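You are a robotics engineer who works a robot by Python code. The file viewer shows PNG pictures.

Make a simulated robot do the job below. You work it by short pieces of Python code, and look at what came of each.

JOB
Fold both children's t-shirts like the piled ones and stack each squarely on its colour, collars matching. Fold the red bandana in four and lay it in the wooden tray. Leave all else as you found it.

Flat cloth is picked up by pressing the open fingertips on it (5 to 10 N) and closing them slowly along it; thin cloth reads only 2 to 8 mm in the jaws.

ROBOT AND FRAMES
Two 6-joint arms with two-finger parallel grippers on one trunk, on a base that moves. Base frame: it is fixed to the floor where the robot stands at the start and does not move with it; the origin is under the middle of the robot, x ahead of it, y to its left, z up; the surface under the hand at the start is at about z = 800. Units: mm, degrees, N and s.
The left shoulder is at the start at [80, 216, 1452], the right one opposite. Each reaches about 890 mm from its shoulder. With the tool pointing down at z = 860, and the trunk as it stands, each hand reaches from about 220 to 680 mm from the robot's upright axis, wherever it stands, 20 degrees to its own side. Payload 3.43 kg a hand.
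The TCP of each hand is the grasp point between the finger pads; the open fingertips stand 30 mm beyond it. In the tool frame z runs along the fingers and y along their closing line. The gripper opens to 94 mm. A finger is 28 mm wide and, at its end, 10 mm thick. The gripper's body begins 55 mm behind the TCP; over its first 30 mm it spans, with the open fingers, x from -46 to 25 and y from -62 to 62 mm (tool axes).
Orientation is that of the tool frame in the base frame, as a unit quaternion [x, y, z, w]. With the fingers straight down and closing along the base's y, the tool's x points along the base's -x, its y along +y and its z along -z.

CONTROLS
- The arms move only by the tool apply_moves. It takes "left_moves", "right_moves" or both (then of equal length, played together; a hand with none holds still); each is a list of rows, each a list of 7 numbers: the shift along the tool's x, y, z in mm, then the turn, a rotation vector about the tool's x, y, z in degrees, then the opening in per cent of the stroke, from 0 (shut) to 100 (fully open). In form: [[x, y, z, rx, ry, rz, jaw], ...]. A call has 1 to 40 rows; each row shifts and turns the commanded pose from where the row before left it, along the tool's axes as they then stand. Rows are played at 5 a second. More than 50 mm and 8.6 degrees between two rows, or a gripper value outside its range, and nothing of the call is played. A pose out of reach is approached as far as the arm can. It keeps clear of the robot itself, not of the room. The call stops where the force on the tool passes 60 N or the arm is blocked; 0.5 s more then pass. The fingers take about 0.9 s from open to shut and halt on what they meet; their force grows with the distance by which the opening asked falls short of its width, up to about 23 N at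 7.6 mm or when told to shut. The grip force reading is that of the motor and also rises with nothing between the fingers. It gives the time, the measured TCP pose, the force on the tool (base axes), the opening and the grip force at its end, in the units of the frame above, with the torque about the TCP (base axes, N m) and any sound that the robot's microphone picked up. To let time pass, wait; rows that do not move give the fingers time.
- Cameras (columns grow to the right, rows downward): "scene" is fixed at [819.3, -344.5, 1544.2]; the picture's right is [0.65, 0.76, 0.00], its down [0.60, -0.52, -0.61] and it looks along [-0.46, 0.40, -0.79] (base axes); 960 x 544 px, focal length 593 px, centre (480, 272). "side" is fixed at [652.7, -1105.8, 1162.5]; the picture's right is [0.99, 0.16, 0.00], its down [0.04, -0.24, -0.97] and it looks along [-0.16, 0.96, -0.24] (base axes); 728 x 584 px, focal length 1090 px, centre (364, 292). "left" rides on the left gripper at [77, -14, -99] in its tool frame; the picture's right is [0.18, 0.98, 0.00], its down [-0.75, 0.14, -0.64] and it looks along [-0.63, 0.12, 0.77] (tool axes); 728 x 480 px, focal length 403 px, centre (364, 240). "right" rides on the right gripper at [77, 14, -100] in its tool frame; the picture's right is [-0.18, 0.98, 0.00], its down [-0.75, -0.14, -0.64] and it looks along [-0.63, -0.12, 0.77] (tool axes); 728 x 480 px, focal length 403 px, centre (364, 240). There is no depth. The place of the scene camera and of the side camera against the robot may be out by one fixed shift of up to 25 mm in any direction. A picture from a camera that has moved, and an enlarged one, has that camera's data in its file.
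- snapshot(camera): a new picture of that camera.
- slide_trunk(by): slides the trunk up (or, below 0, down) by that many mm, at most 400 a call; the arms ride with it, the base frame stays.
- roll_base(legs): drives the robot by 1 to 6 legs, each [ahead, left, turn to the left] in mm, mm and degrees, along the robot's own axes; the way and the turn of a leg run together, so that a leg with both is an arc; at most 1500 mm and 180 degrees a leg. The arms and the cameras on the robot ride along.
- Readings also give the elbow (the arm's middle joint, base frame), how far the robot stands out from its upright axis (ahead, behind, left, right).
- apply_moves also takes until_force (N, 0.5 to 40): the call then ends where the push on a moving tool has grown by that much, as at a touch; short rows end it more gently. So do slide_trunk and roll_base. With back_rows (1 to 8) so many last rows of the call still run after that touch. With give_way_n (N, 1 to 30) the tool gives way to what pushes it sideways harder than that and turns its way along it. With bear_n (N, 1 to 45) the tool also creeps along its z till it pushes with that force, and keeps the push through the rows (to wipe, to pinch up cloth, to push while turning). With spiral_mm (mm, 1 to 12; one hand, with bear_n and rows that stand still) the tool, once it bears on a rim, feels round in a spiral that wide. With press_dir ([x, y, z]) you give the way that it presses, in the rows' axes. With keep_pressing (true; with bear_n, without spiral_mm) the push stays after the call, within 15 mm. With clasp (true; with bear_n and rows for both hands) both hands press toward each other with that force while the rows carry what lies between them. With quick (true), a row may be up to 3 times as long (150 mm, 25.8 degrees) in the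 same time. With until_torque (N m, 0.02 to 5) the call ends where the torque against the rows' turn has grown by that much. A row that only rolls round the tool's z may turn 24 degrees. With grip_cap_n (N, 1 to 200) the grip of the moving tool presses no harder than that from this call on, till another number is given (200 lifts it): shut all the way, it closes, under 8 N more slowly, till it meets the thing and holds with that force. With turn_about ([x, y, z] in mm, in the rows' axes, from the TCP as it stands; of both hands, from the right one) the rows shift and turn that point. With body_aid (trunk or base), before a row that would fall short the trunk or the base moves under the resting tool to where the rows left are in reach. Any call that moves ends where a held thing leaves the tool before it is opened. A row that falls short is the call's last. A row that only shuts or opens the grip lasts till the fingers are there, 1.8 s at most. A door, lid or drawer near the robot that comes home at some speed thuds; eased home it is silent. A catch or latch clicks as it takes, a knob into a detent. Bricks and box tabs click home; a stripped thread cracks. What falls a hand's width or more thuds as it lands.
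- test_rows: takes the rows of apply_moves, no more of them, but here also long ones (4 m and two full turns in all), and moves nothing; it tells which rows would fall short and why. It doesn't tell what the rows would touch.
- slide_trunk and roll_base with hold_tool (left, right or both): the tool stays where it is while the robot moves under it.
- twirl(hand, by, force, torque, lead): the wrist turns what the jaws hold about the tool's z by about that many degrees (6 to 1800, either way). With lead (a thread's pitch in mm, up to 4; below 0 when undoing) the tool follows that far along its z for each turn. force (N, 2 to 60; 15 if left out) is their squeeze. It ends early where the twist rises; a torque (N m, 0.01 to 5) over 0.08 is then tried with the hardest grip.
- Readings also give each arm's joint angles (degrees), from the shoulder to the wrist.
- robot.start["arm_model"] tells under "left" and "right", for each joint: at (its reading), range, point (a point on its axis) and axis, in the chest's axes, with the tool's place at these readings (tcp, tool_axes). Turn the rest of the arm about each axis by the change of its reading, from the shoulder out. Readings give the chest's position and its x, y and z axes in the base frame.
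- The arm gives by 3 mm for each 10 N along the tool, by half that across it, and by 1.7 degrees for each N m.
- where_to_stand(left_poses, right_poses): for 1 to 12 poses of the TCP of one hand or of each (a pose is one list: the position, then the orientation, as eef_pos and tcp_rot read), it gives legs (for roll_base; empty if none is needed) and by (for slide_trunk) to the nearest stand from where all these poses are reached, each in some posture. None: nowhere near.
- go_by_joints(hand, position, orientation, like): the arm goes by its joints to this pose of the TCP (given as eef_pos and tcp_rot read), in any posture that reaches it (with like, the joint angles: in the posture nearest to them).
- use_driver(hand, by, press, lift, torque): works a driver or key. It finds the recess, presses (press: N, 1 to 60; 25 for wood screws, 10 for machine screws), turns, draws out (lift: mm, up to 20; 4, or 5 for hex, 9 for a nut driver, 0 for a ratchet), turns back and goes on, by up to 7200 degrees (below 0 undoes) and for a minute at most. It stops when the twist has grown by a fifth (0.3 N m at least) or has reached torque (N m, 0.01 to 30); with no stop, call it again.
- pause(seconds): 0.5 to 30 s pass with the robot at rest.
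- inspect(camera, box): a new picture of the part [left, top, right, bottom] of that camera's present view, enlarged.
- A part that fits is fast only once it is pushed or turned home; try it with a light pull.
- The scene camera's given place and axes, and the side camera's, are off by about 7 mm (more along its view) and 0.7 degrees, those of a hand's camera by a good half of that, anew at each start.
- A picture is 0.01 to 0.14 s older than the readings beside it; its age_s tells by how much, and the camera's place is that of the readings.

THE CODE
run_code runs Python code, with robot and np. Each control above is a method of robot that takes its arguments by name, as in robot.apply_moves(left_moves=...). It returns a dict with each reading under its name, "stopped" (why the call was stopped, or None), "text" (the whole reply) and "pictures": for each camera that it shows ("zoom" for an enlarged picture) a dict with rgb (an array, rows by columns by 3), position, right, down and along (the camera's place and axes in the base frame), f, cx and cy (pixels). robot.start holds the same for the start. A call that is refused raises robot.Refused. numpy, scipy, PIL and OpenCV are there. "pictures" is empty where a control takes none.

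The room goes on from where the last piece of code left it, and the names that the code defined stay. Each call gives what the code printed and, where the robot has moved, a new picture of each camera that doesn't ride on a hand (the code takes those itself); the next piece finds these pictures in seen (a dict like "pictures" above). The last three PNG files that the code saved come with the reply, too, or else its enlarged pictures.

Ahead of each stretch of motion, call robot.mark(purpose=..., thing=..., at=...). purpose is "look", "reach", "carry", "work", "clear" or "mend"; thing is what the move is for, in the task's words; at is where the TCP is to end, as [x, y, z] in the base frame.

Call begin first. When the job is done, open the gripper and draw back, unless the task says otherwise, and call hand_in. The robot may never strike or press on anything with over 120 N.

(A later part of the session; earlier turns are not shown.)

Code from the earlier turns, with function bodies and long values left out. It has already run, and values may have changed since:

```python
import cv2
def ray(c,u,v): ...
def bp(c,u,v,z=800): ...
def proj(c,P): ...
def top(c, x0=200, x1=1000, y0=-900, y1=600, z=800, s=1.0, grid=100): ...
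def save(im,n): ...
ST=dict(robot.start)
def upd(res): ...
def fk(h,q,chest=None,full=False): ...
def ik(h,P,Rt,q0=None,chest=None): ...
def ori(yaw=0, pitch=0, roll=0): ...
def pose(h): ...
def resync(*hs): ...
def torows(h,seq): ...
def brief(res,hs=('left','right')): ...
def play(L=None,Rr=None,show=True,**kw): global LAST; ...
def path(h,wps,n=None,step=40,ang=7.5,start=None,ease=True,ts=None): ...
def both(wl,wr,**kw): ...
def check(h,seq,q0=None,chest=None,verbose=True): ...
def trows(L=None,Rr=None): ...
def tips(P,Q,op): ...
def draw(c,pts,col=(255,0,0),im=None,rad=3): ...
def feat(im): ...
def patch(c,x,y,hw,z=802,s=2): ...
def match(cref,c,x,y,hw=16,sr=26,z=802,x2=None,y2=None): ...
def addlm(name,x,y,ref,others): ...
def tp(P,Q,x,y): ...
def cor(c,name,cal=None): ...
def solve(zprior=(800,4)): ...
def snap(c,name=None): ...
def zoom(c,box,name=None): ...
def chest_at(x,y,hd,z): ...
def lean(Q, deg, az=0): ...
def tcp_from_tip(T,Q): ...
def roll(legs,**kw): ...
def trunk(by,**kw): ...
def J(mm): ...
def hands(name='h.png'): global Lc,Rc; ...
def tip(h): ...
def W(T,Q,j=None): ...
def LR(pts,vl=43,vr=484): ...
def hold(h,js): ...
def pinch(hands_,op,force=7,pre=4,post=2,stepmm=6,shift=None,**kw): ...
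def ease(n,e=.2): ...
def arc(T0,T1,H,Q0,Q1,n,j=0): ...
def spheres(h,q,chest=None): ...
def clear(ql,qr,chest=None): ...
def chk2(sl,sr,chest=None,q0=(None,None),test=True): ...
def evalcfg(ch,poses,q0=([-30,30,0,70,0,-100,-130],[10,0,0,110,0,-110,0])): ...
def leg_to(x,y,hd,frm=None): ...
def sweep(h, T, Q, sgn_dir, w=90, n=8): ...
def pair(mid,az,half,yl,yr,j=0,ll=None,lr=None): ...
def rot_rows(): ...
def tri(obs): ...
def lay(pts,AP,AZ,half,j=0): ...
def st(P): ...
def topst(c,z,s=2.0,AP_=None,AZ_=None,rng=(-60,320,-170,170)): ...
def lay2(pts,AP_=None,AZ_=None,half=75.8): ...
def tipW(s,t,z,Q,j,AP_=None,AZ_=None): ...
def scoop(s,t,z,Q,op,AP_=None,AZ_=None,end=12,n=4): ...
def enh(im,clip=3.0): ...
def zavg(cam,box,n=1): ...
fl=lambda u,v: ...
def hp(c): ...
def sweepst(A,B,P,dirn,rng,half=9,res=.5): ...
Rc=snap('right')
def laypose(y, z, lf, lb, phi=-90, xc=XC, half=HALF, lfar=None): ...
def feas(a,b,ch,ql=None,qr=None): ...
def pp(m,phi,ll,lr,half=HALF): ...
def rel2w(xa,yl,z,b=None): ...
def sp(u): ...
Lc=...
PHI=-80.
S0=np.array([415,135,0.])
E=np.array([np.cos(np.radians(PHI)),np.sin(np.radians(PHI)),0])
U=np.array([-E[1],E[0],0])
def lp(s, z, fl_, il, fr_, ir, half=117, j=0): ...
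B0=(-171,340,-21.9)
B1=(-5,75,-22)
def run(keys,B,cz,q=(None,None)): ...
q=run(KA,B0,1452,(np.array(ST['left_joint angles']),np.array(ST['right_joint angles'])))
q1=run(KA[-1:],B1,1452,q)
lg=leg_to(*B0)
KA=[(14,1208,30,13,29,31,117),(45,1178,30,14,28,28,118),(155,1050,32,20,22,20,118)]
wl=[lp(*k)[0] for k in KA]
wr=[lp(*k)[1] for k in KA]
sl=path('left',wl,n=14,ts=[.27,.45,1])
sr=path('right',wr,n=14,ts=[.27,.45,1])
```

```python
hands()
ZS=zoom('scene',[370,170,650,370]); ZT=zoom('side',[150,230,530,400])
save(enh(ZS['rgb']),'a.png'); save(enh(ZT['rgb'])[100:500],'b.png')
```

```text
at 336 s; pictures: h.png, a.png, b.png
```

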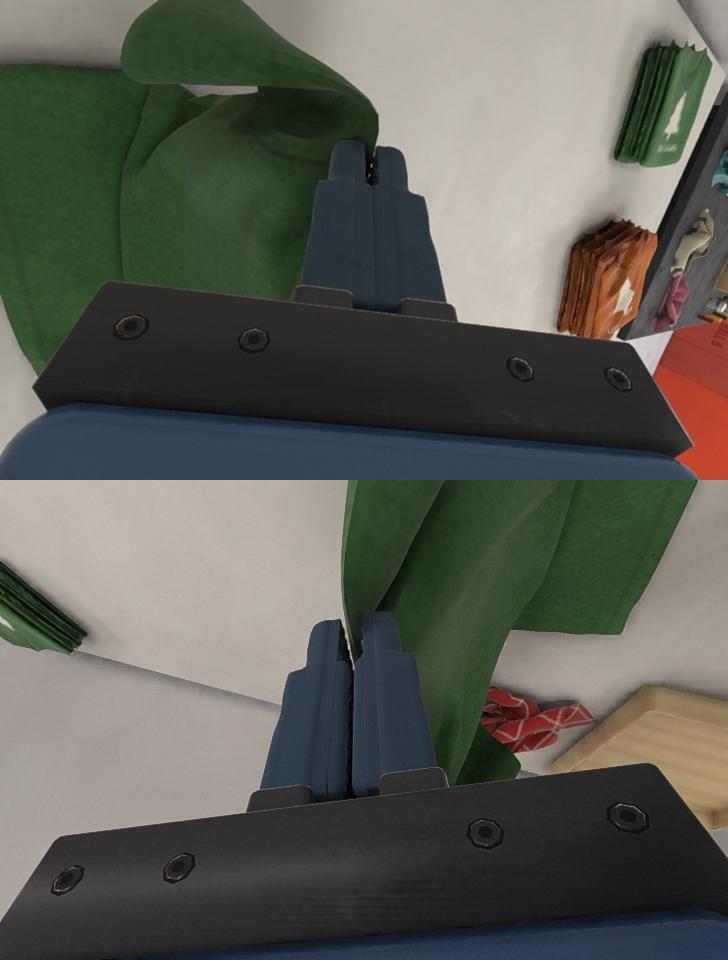

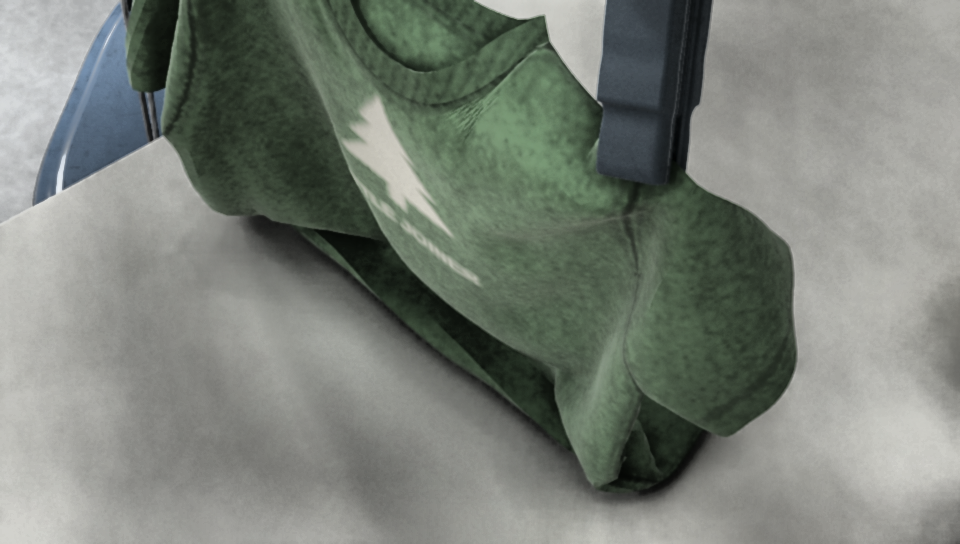

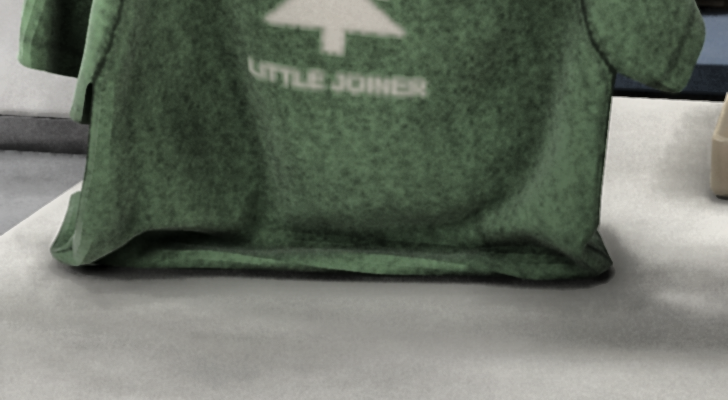

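```python
q0=(np.array(ST['left_joint angles']),np.array(ST['right_joint angles']))
out=[]
for bx in (-20,15):
  for by in (60,100):
    for hd in (-22,-35,-45):
        a,b=lp(155,1050,32,20,22,20,118); e1,e2,c,ql,qr=feas(a,b,chest_at(bx,by,hd,1452),*q0); m1=max(e1,e2); q5=qr[5]; q3=qr[3]; qq=qr[0]
        res_=[]
        for s_ in (350,375,400):
            a,b=lp(s_,813,-3,5,-3,8,118); e1,e2,c2,_,_=feas(a,b,chest_at(bx,by,hd,1370),np.array([-24,45,0,46,-4,-88,-124.]),np.array([-10,1,0,113,3,-106,-21.])); res_.append((round(e1),round(e2)))
        print(bx,by,hd,'start',round(m1),round(c),round(qq),round(q3),round(q5),'end',res_,round(c2))
```

```text
-20 60 -22 start 1 67 -60 124 -115 end [(10, 0), (24, 0), (38, 0)] 119
-20 60 -35 start 0 54 -67 117 -112 end [(0, 0), (0, 0), (3, 0)] 121
-20 60 -45 start 0 29 -73 112 -109 end [(0, 0), (0, 0), (0, 0)] 112
-20 100 -22 start 0 81 -54 128 -113 end [(29, 0), (44, 0), (58, 0)] 118
-20 100 -35 start 0 72 -62 121 -110 end [(0, 0), (9, 0), (23, 0)] 124
-20 100 -45 start 0 60 -67 116 -107 end [(0, 0), (0, 0), (0, 0)] 121
15 60 -22 start 7 75 -64 129 -115 end [(0, 0), (8, 0), (22, 0)] 124
15 60 -35 start 0 59 -70 123 -114 end [(0, 0), (0, 0), (0, 0)] 120
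15 60 -45 start 0 28 -75 118 -111 end [(0, 0), (0, 0), (0, 0)] 116
15 100 -22 start 0 87 -58 133 -115 end [(14, 0), (28, 0), (43, 0)] 124
15 100 -35 start 0 78 -64 126 -112 end [(0, 0), (0, 0), (8, 0)] 129
15 100 -45 start 0 66 -69 122 -109 end [(0, 0), (0, 0), (0, 0)] 123
at 336 s; pictures: none, as the robot has not moved
```

```python
B1=(0,95,-44)
lg=leg_to(*B1); print(lg)
robot.mark(purpose='work',thing='green t-shirt, step along for the rest of the lay',at=[float(x) for x in pose('left')[0]])
roll([lg],hold_tool='both')
print(tip('left'),tip('right'),np.linalg.norm(tip('left')-tip('right')),ST['left_opening'],ST['right_opening'],ST['left_joint angles'],ST['right_joint angles'],ST['right_wrist_force'])
```

```text
[277.4906159419716, -110.4764187325133, -22.3]
None [-35.5, 177.4, -37.2] [-37.0, 173.0, 1451.9]
[ 558.4955499     1.26942039 1049.67181524] [ 325.88212879  -40.30087338 1049.82001305] 236.29878325397783 2.9 6.1 [5.8, 5.4, 0.0, 117.5, 10.0, -86.2, -135.8] [-50.3, 5.2, 0.0, 121.4, -23.4, -105.3, -7.5] [-0.3, 0.3, -0.4]
at 341 s; pictures: scene, side
```

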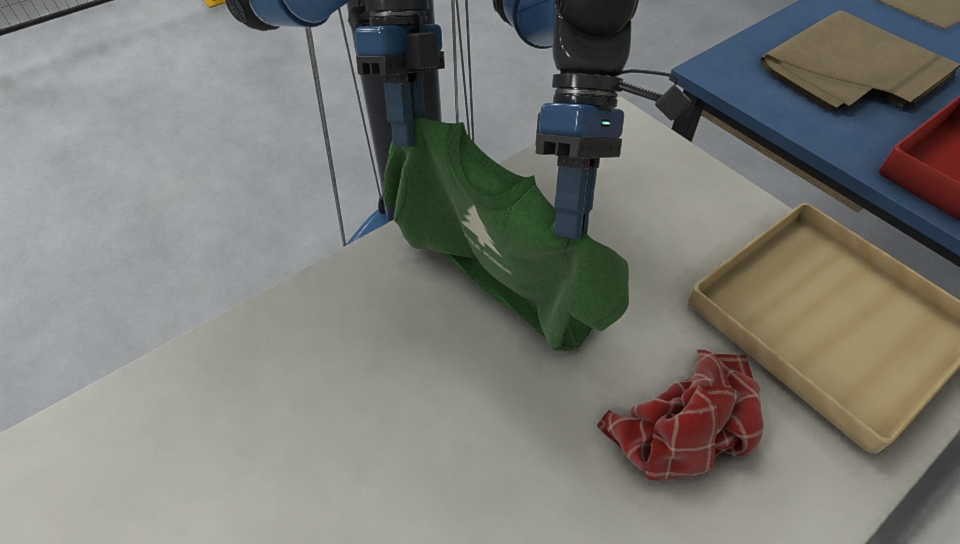

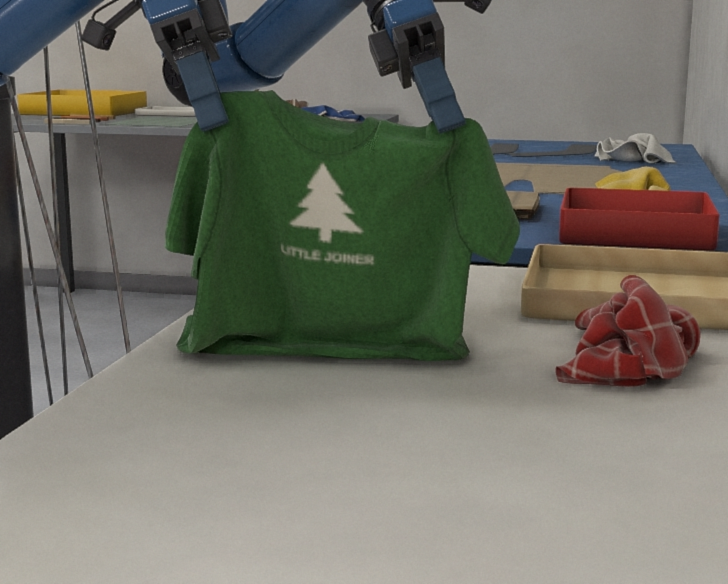

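```python
print(ST['text'])
q0=(np.array(ST['left_joint angles']),np.array(ST['right_joint angles']))
Bn=ST['robot x, y, heading']
for cz in (1452,1400,1360,1320):
    res_=[]
    for s_ in (280,300,320,340,360):
        a,b=lp(s_,813,0,6,0,8,118); e1,e2,c2,_,_=feas(a,b,chest_at(*Bn,cz),np.array([-24,45,0,46,-4,-88,-124.]),np.array([-10,1,0,113,3,-106,-21.])); res_.append((round(e1),round(e2)))
    print(cz,res_)
```

```text
clock: 341.1
left_eef_pos: [546.2, 14.9, 1073.4]
left_tcp_rot: [0.943, 0.082, 0.195, 0.258]
left_wrist_force: [-0.1, -1.2, 0.6]
left_ft_torque: [0.42, -0.35, 0.12]
left_opening: 2.9
left_gripper_force: 6.1
left_joint angles: [5.8, 5.4, 0.0, 117.5, 10.0, -86.2, -135.8]
left_elbow: [217.0, 260.0, 1095.0]
right_eef_pos: [314.1, -31.3, 1075.9]
right_tcp_rot: [-0.083, 0.963, -0.172, 0.189]
right_wrist_force: [-0.3, 0.3, -0.4]
right_ft_torque: [0.13, -0.4, 0.03]
right_opening: 6.1
right_gripper_force: 23.2
right_joint angles: [-50.3, 5.2, 0.0, 121.4, -23.4, -105.3, -7.5]
right_elbow: [-37.0, -30.0, 1095.0]
trunk travel left (down, up): [-783.0, 57.0]
robot x, y, heading: [-35.5, 177.4, -37.2]
stands out: [590.0, 380.0, 360.0, 330.0]
chest position: [-37.0, 173.0, 1451.9]
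chest axes: [[0.7943, -0.6075, -0.0012], [0.6075, 0.7943, 0.0006], [0.0006, -0.0012, 1.0]]
cut short: leg 1
1452 [(20, 0), (31, 0), (42, 0), (54, 0), (66, 0)]
1400 [(0, 0), (9, 0), (20, 0), (32, 0), (44, 0)]
1360 [(0, 0), (0, 0), (5, 0), (17, 0), (29, 0)]
1320 [(0, 0), (0, 0), (0, 0), (4, 0), (16, 0)]
at 341 s; pictures: none, as the robot has not moved
```

```python
robot.mark(purpose='work',thing='green t-shirt, lay it flat face down',at=[float(x) for x in pose('left')[0]+E*115+[0,0,-92]])
trunk(-92)
x,y,h=ST['robot x, y, heading']
roll([leg_to(x+E[0]*115,y+E[1]*115,h)])
m=(tip('left')+tip('right'))/2; print(m,(m-S0)@E,(m-S0)@U)
```

```text
None [-37.6, 174.7, 1360.0] [546.2, 16.3, 982.3] [314.1, -30.1, 985.1]
None [-19.9, 60.0, -37.0] [-18.9, 59.5, 1360.0]
[ 460.65797254 -133.06759114  957.85692046] 271.92346581195636 -1.5851233508664822
at 345 s; pictures: scene, side
```

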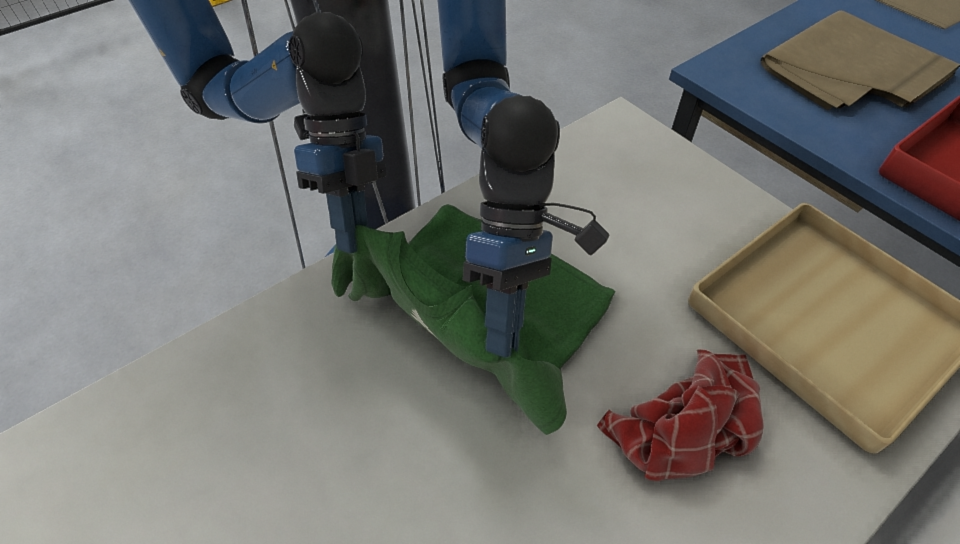

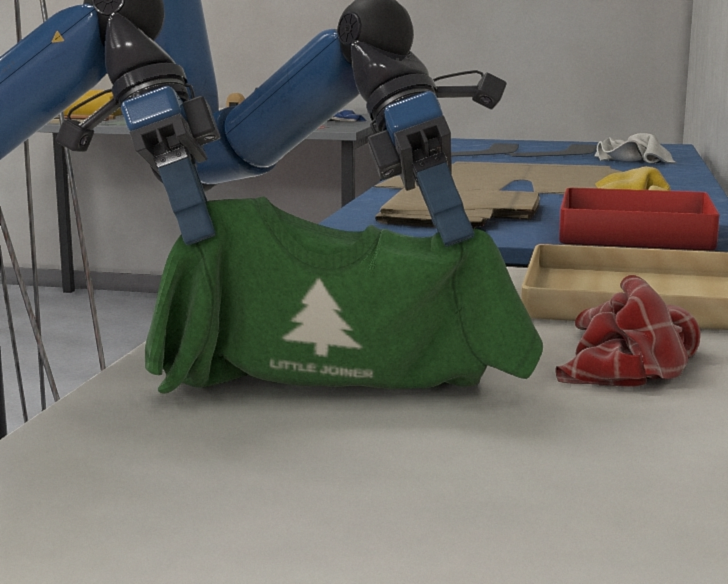

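```python
resync()
KB=[(330,930,26,14,30,0,118),(392,865,12,8,15,-3,118),(432,814,0,6,0,0,118)]
wl=[lp(*k)[0] for k in KB]; wr=[lp(*k)[1] for k in KB]
sl=path('left',wl,n=16,ts=[.36,.7,1]); sr=path('right',wr,n=16,ts=[.36,.7,1])
ok=chk2(sl,sr)
if ok:
    robot.mark(purpose='work',thing='green t-shirt, lay it flat face down',at=[float(x) for x in sl[-1][0]])
    play(sl,sr); hands()
```

```text
left n 16 worst 2.0 min [ -11.    6.    0.   12.   -6.  -90. -136.] max [   5.   57.    0.  117.   10.  -66. -120.] maxstep 17.2
right n 16 worst 0.0 min [ -50.    6.    0.   78.  -33. -113.  -28.] max [-19.  21.   0. 120.  -0. -99.  -8.] maxstep 4.0
clearance min 35 at 5 end 90
every row is in reach
at 346 s; pictures: scene, side
```

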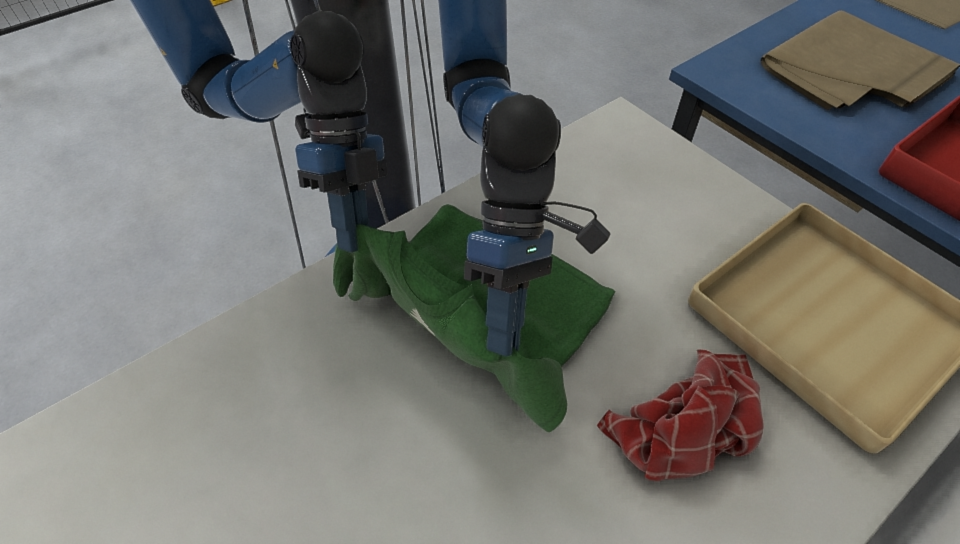

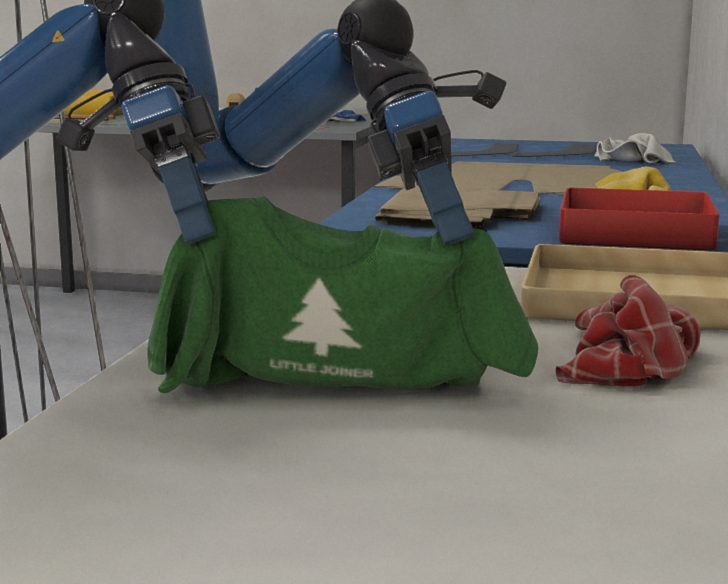

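```python
KB=[(330,932,26,8,30,0,118),(390,868,12,5,15,-3,118),(428,815,2,9,0,0,118)]
wl=[lp(*k)[0] for k in KB]; wr=[lp(*k)[1] for k in KB]
sl=path('left',wl,n=16,ts=[.36,.7,1]); sr=path('right',wr,n=16,ts=[.36,.7,1])
ok=chk2(sl,sr)
if ok:
    robot.mark(purpose='work',thing='green t-shirt, lay it flat face down',at=[float(x) for x in sl[-1][0]])
    play(sl,sr); hands()
```

```text
left n 16 worst 0.0 min [ -11.    6.    0.   34.   -7.  -93. -136.] max [   6.   46.    0.  117.   12.  -74. -120.] maxstep 9.6
right n 16 worst 0.0 min [ -50.    6.    0.   79.  -33. -113.  -28.] max [-20.  21.   0. 120.  -0. -99.  -8.] maxstep 4.0
clearance min 47 at 5 end 80
every row is in reach
t 350.3 stopped: None
  left [ 600.7 -264.1  845.3] z-ax [ 0.16 -0.01 -0.99] y-ax [ 0.17 -0.99  0.04] F [0.0, -0.9, 0.6] open 2.9 grip 5.7 q [-11.2, 46.1, 0.0, 34.7, -6.6, -74.4, -120.1] err [-0.   1.7  0.7]
  right [ 373.5 -305.6  845.5] z-ax [ 0. -0. -1.] y-ax [-0.17  0.99 -0.  ] F [-0.3, 1.4, 0.4] open 5.8 grip 21.8 q [-19.7, 20.7, 0.0, 79.0, -0.1, -99.3, -27.5] err [0.4 1.4 0.5]
at 350 s; pictures: scene, side, h.png
```

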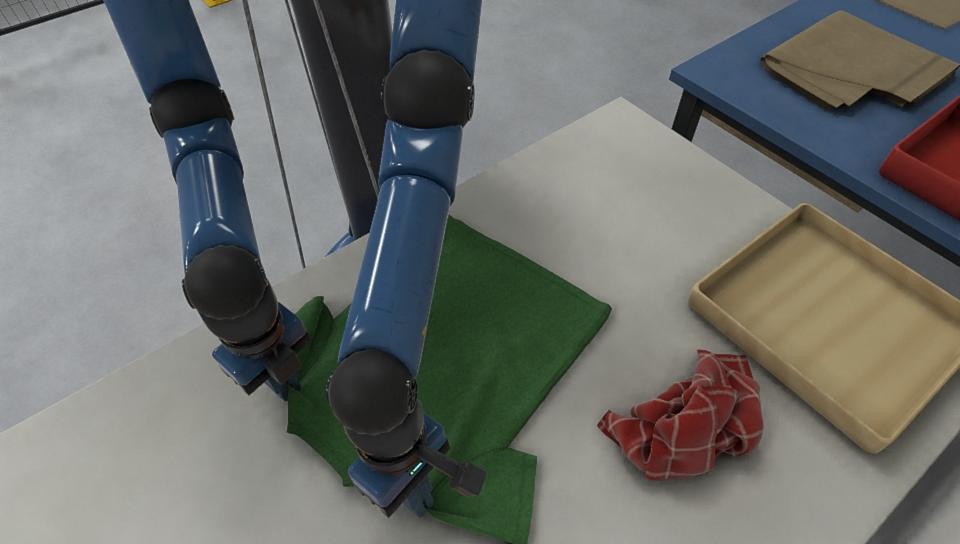

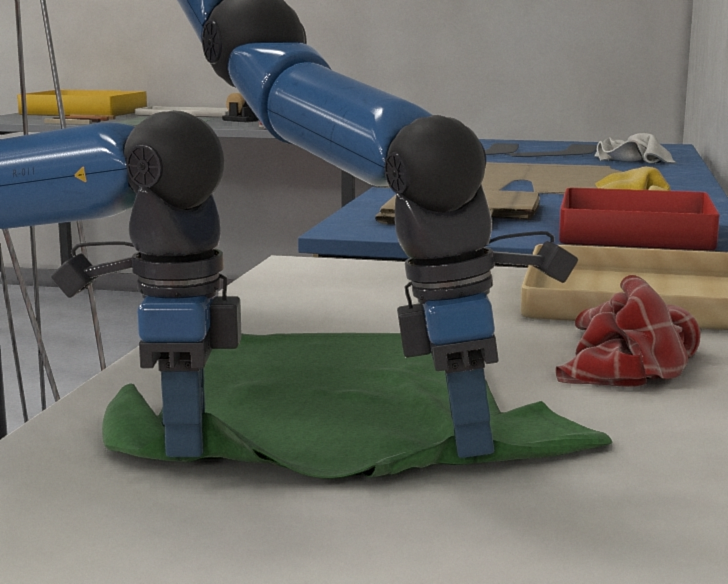

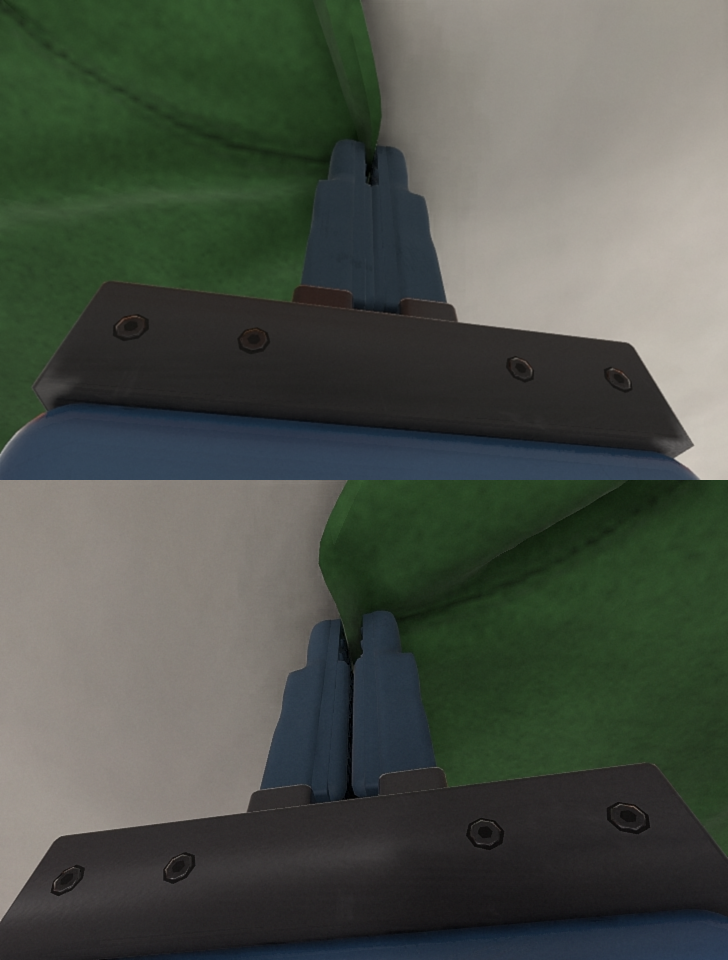

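```python
resync()
Bn=ST['robot x, y, heading']; bh=Bn[2]
KR=[(452,813,8,11,0,0,118,J(36)),(472,816,14,13,2,0,118,J(44)),(470,880,18,14,8,4,120,J(44))]
wl=[lp(*k)[0] for k in KR]; wr=[lp(*k)[1] for k in KR]
wl.append(W(rel2w(470,190,965),lean(ori(bh-90),25,bh),J(44))); wr.append(W(rel2w(470,-200,965),lean(ori(bh+90),25,bh),J(44)))
sl=path('left',wl,n=22,ts=[.2,.32,.5,1]); sr=path('right',wr,n=22,ts=[.2,.32,.5,1])
ok=chk2(sl,sr)
if ok:
    robot.mark(purpose='clear',thing='green t-shirt',at=[float(x) for x in sl[-1][0]])
    play(sl,sr); hands(); Sc=snap('scene'); save(top(Sc,150,850,-450,300,z=803,s=1.2,grid=50),'t.png')
```

```text
left n 22 worst 0.0 min [ -13.   -2.    0.   34.   -7. -106. -121.] max [ -5.  46.   0. 133.  -2. -63. -86.] maxstep 8.2
right n 22 worst 0.0 min [ -20.   -1.    0.   74.   -7. -108.  -88.] max [ -3.  24.   0. 132.  -0. -97. -28.] maxstep 6.3
clearance min 81 at 0 end 286
every row is in reach
t 355.8 stopped: None
  left [458.  -64.7 992. ] z-ax [ 0.34 -0.25 -0.9 ] y-ax [ 0.72 -0.54  0.43] F [0.4, -1.1, -1.2] open 43.2 grip 0.0 q [-5.5, -1.8, 0.0, 132.9, -3.0, -106.0, -85.3] err [-1.7 -1.5 -0.2]
  right [ 225.  -376.   992.9] z-ax [ 0.33 -0.25 -0.91] y-ax [-0.73  0.54 -0.42] F [0.4, 0.7, -0.9] open 43.2 grip 0.1 q [-3.0, -0.8, 0.0, 132.2, -1.0, -106.8, -88.2] err [ 0.  -1.3  0.7]
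at 356 s; pictures: scene, side, h.png, t.png
```

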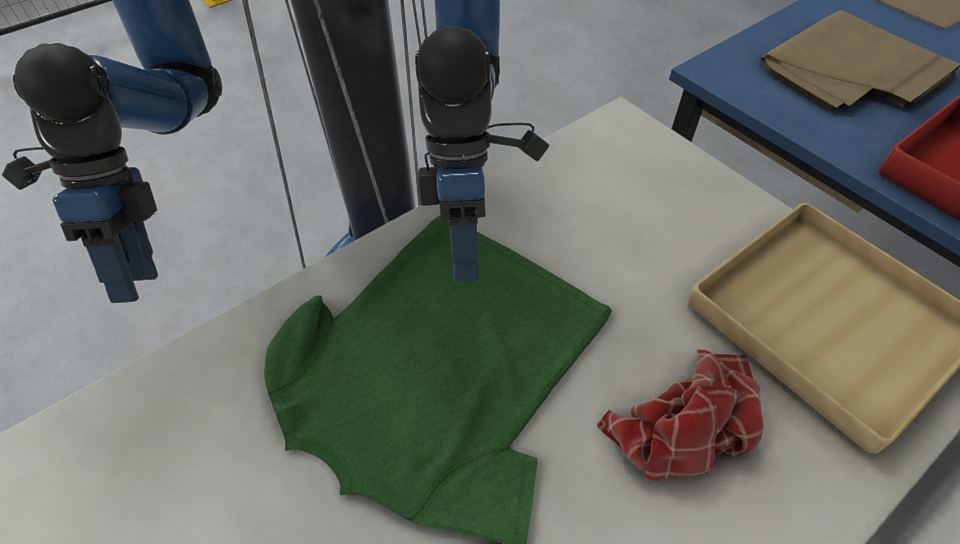

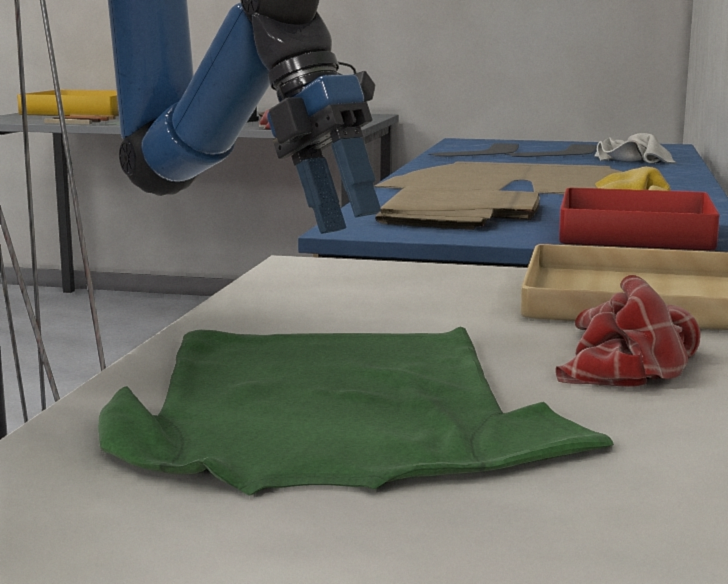

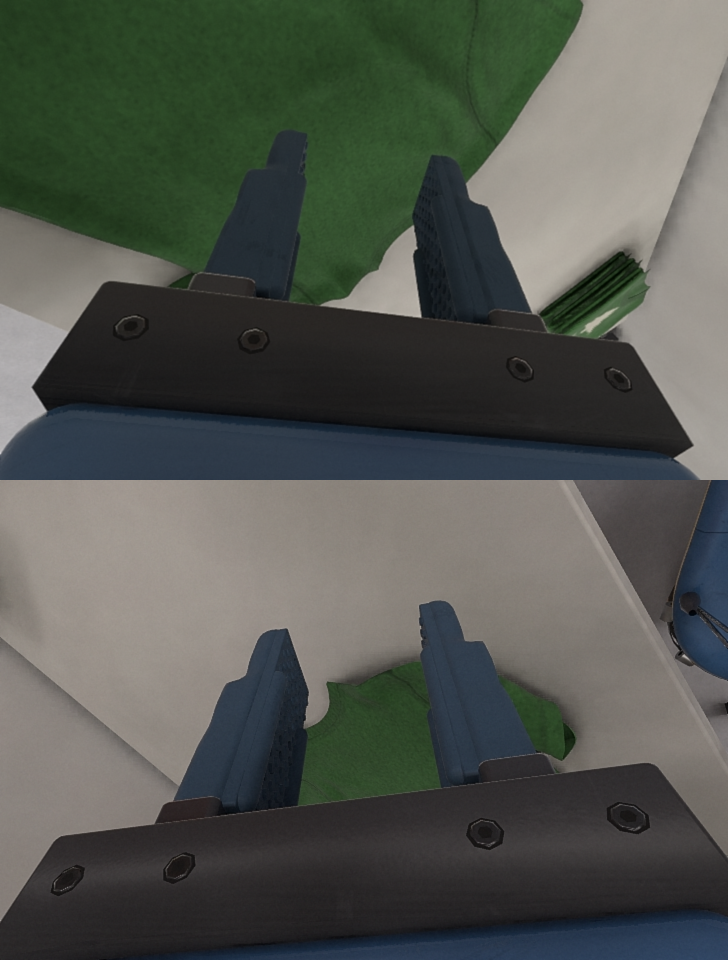

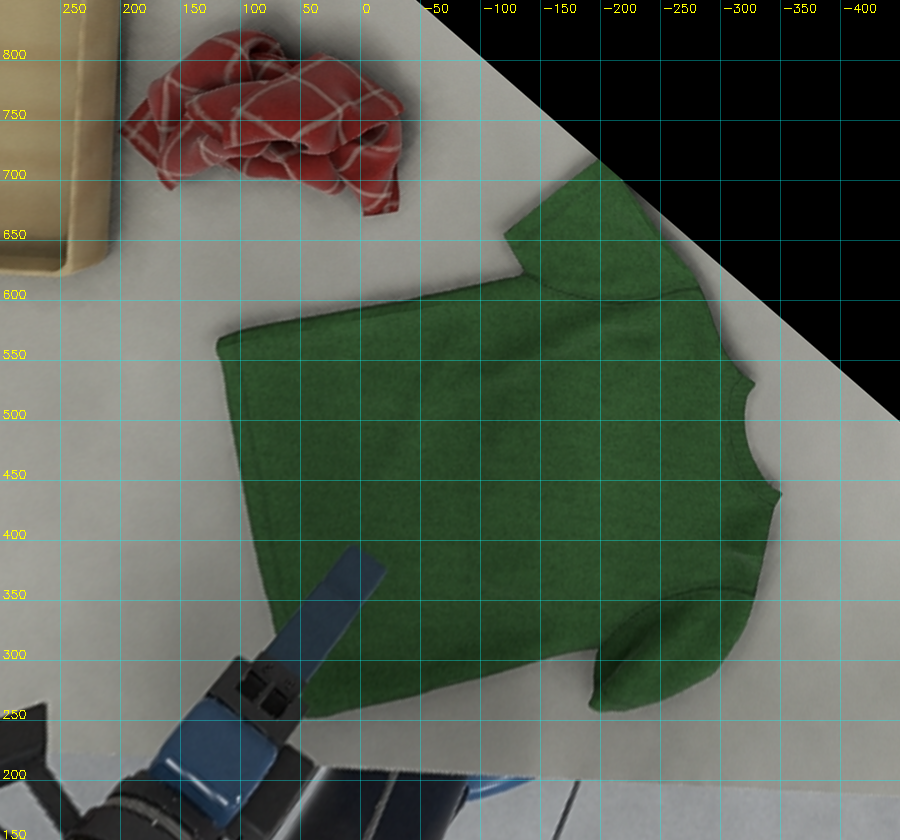

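```python
Sc=snap('scene'); Sd=snap('side'); G_Sc=Sc
GP=np.array([409,90,0.]); 
def su(P): P=np.array(P)-GP; return np.round([P@E,P@U,P[2]],0)
for n,a,b in [('hemF',(611,309),(465,329)),('armpitF',(511,447),(501,413)),('cuffFlow',(537,458),(543,402)),('neckF',(341,494),(378,490)),('neckN',(287,450),(252,494)),('cuffN',(320,296),(128,386)),('armpitN',(334,318),(158,415)),('hemN',(445,216),(186,332))]:
    X,r=tri([(Sc,a),(Sd,b)]); print(n,X,r,su(X))
print(su(bp(Sc,527,544,808)))
ZS=zoom('scene',[240,270,400,420]); ZT=zoom('side',[80,360,260,490]); save(enh(ZS['rgb']),'a.png'); save(enh(ZT['rgb']),'b.png')
ZT2=zoom('side',[440,310,640,470]); save(enh(ZT2['rgb']),'c.png')
```

```text
hemF [568.8 115.2 809.7] [0.3 0.3] [  3. 162. 810.]
armpitF [ 621.5 -132.7  799.4] [1. 1.] [256. 171. 799.]
cuffFlow [ 657.7 -121.2  809.2] [1.2 1.2] [251. 208. 809.]
neckF [ 532.5 -327.6  801.7] [1.4 1.4] [433.  49. 802.]
neckN [ 439.  -349.2  800. ] [0.1 0.1] [438. -47. 800.]
cuffN [ 281.  -196.6  827. ] [0.3 0.3] [ 260. -176.  827.]
armpitN [ 308.7 -196.5  800.5] [0.2 0.2] [ 265. -149.  800.]
hemN [256.8  52.  805.5] [4.1 4.1] [  11. -156.  806.]
[338. 256. 808.]
at 356 s; pictures: a.png, b.png, c.png
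```

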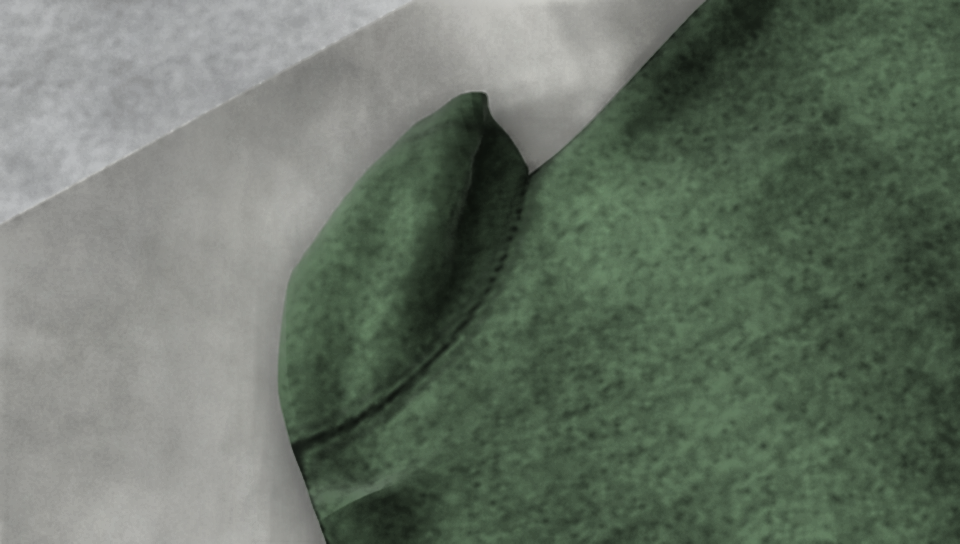

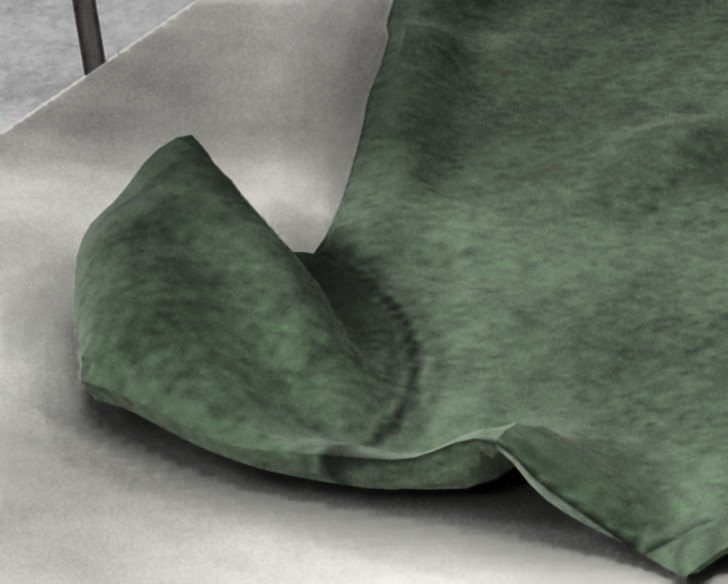

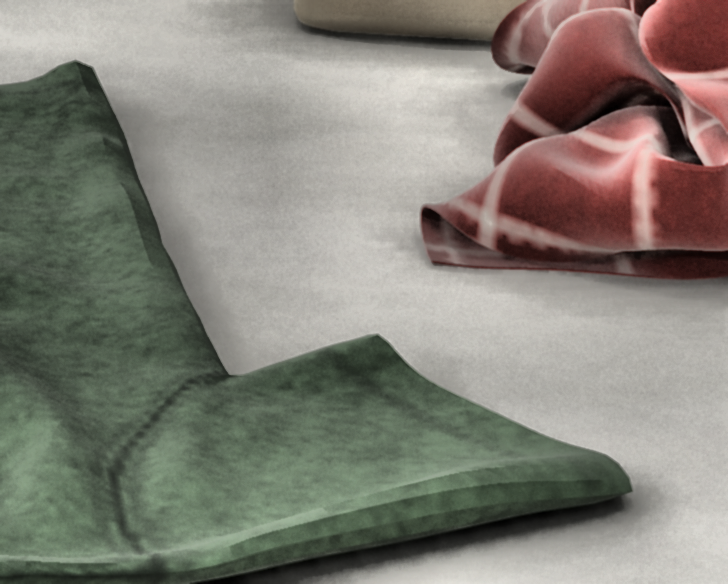

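```python
def gw(s,u,z): return GP+E*s+U*u+np.array([0,0,z],float)
def gq(h,yaw,ln,az=None):
    # yaw: azimuth of the closing line; ln>0: fingers lean along +az
    return lean(ori(yaw-90 if h=='left' else yaw+90),ln,yaw if az is None else az)
far0={'left':W(gw(20,148,806),gq('left',10,-4),J(36)),'right':W(gw(301.7,218.9,806),gq('right',39,-4),J(36))}
far1={'left':W(gw(20,57,813),gq('left',10,30),0),'right':W(gw(310,-16,813),gq('right',-15,30),0)}
nr0={'left':W(gw(22,-143,806),gq('left',10,10),J(36)),'right':W(gw(300,-185,808),gq('right',-15,12),J(36))}
nr1={'left':W(gw(22,-47,815),gq('left',10,-22),0),'right':W(gw(310,25,817),gq('right',35,-22),0)}
for D in (440,470,500):
  for cz in (1360,1400,1320):
    b=gw(165,-D,0); ch=chest_at(b[0],b[1],10,cz); s=''
    for k in (far0,far1,nr0,nr1):
        e1,e2,c,ql,qr=feas(k['left'],k['right'],ch,np.array([0,20,0,90,0,-90,-90.]),np.array([0,20,0,90,0,-90,-90.])); s+=f' | {e1:3.0f} {e2:3.0f} c{c:3.0f}'
    print(D,cz,b[:2].round(),s)
```

```text
440 1360 [   4. -149.]  |   0   0 c178 |   0   0 c144 |   0   0 c157 |  30  15 c162
440 1400 [   4. -149.]  |   0  12 c177 |   0   0 c144 |   0   0 c157 |   3   0 c155
440 1320 [   4. -149.]  |   0   0 c178 |   0   0 c144 |   0   0 c157 |  55  43 c170
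470 1360 [ -25. -154.]  |   0  16 c177 |   0   0 c144 |   0   0 c157 |  25   3 c160
470 1400 [ -25. -154.]  |   0  31 c177 |   0   0 c144 |   0   0 c157 |   0   0 c155
470 1320 [ -25. -154.]  |   0   4 c178 |   0   0 c144 |   0   0 c157 |  52  33 c168
500 1360 [ -55. -159.]  |   0  36 c177 |   0   0 c144 |   0   0 c157 |  18   0 c157
500 1400 [ -55. -159.]  |   5  50 c180 |   0   0 c144 |   0   0 c157 |   0   0 c155
500 1320 [ -55. -159.]  |   0  23 c177 |   0   0 c144 |   0   0 c157 |  46  18 c164
at 356 s; pictures: none, as the robot has not moved
```

```python
robot.mark(purpose='reach',thing='green t-shirt, far hem corner and far sleeve',at=[float(x) for x in far0['left'][0]])
roll([leg_to(4,-149,10)])
hl=W(gw(20,148,842),gq('left',10,-4),J(36)); hr=W(gw(301.7,218.9,842),gq('right',39,-4),J(36))
sl,sr=both([W(gw(15,110,900),gq('left',10,6),J(38)),hl],[W(gw(315,170,900),gq('right',28,6),J(38)),hr],step=35)
if chk2(sl,sr):
    play(sl,sr); hands()
    im=[]
    for c,h,k in ((Lc,'left',far0['left']),(Rc,'right',far0['right'])):
        a=enh(c['rgb']).copy(); Q=k[1]; T=k[0]+30*Q.apply([0,0,1])
        for sg in (-1,1):
            pts=[proj(c,T+Q.apply([x,sg*y,0])+[0,0,0]) for x,y in ((-14,18),(14,18),(14,28),(-14,28))]
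            cv2.polylines(a,[np.int32(pts)],True,(255,0,0),1)
        im.append(a)
    save(np.vstack(im),'h.png')
```

```text
None [3.0, -146.6, 9.7] [3.6, -146.9, 1360.0]
left n 8 worst 0.0 min [  -8.    0.    0.   70.   -3. -111.  -85.] max [  -6.   29.    0.  130.    1. -103.  -82.] maxstep 10.8
right n 8 worst 0.0 min [  -9.    2.    0.   40.   -1. -109. -111.] max [ -4.  46.   0. 129.   1. -90. -89.] maxstep 19.5
clearance min 178 at 7 end 178
every row is in reach
t 360.8 stopped: None
  left [560.5  95.1 872.3] z-ax [-0.07 -0.02 -1.  ] y-ax [ 0.98  0.17 -0.07] F [-0.1, -0.6, 0.5] open 37.1 grip 0.1 q [-7.5, 29.2, 0.0, 70.2, 0.7, -103.3, -82.1] err [ 0.2 -1.3  0.4]
  right [ 679.1 -168.8  872. ] z-ax [-0.06 -0.04 -1.  ] y-ax [-0.78 -0.63  0.07] F [0.0, -0.2, 0.0] open 37.1 grip 0.1 q [-8.5, 46.3, 0.0, 39.5, -1.3, -89.7, -110.7] err [ 0.5 -1.   0.1]
at 361 s; pictures: scene, side, h.png
```

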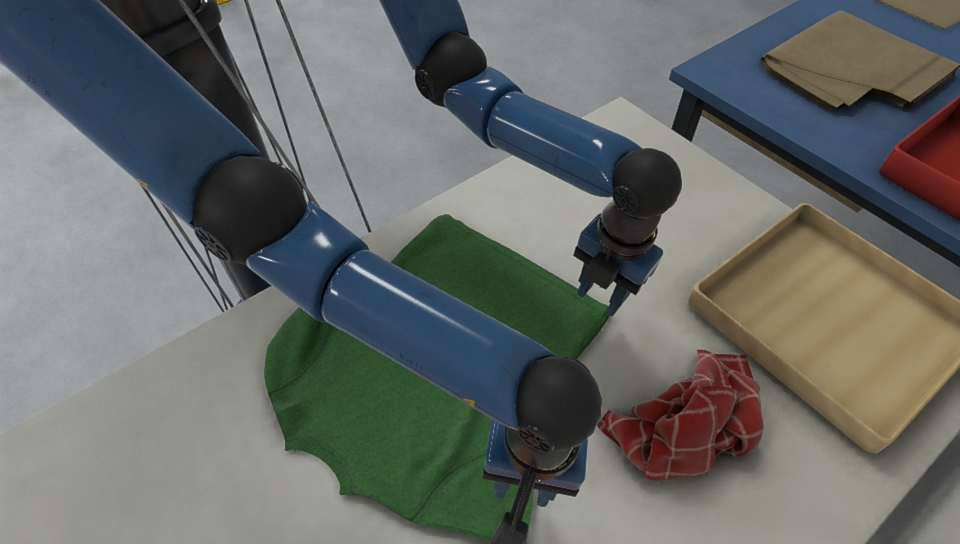

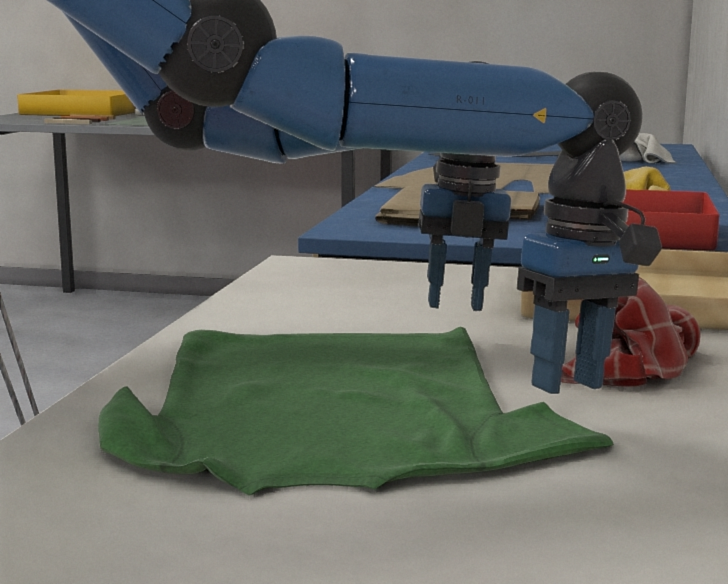

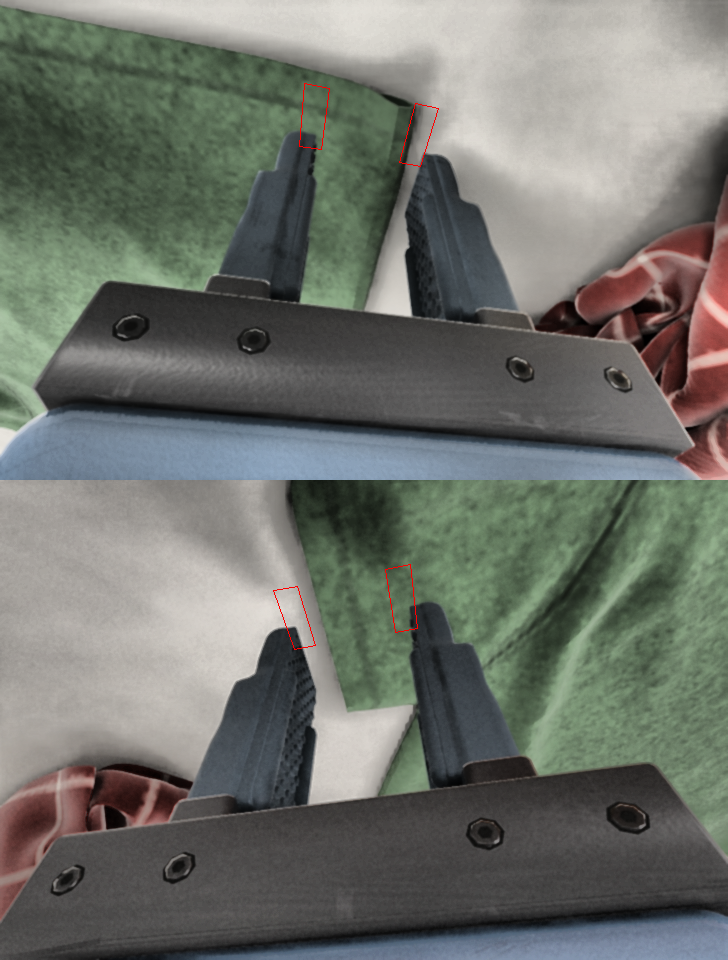

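```python
resync()
nS=np.array([np.cos(np.radians(39)),np.sin(np.radians(39)),0])
kl=W(gw(21,150,806),gq('left',10,-4),J(36)); kr=W(gw(301.7,218.9,806)-nS*2,gq('right',39,-4),J(36))
sl,sr=both([kl],[kr],step=14)
if chk2(sl,sr):
    play(sl,sr)
    pinch(['left','right'],36,force=6,pre=4,post=2,stepmm=6,shift={'left':-U*16,'right':-nS*16})
    print(su(tip('left')),su(tip('right')))
    hands()
```

```text
left n 3 worst 0.0 min [  -7.   29.    0.   63.    1. -101.  -82.] max [ -7.  30.   0.  68.   1. -96. -82.] maxstep 2.6
right n 3 worst 0.0 min [  -9.   47.    0.   25.   -1.  -87. -111.] max [  -9.   50.    0.   36.   -1.  -79. -111.] maxstep 6.0
clearance min 177 at 2 end 177
every row is in reach
t 362.1 stopped: None
  left [562.1  95.1 835.9] z-ax [-0.07 -0.   -1.  ] y-ax [ 0.98  0.17 -0.07] F [-1.7, 0.9, -0.3] open 37.1 grip 0.0 q [-7.7, 29.5, 0.0, 63.1, 0.0, -96.6, -82.0] err [-0.3 -0.6 -0. ]
  right [ 676.9 -169.4  836. ] z-ax [-0.06 -0.04 -1.  ] y-ax [-0.78 -0.63  0.07] F [-0.4, -0.3, -1.3] open 37.1 grip 0.1 q [-8.5, 49.8, 0.0, 26.1, -1.3, -79.7, -110.5] err [-0.1 -0.4  0.1]
t 364.2 stopped: None
  left [545.7  92.9 832.9] z-ax [-0.06 -0.01 -1.  ] y-ax [ 0.98  0.17 -0.07] F [1.5, -0.1, 5.6] open 3.5 grip 23.1 q [-7.8, 26.4, 0.0, 67.5, 0.3, -97.7, -81.9] err [-1.  -0.1 -3. ]
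  right [ 664.4 -178.4  831.6] z-ax [-0.04 -0.04 -1.  ] y-ax [-0.78 -0.63  0.06] F [0.6, 0.9, 8.0] open 3.8 grip 22.8 q [-8.1, 43.6, 0.0, 37.2, -1.6, -84.1, -111.0] err [-0.2  0.7 -4.3]
[ 21. 133. 803.] [310. 203. 802.]
at 364 s; pictures: scene, side, h.png
```

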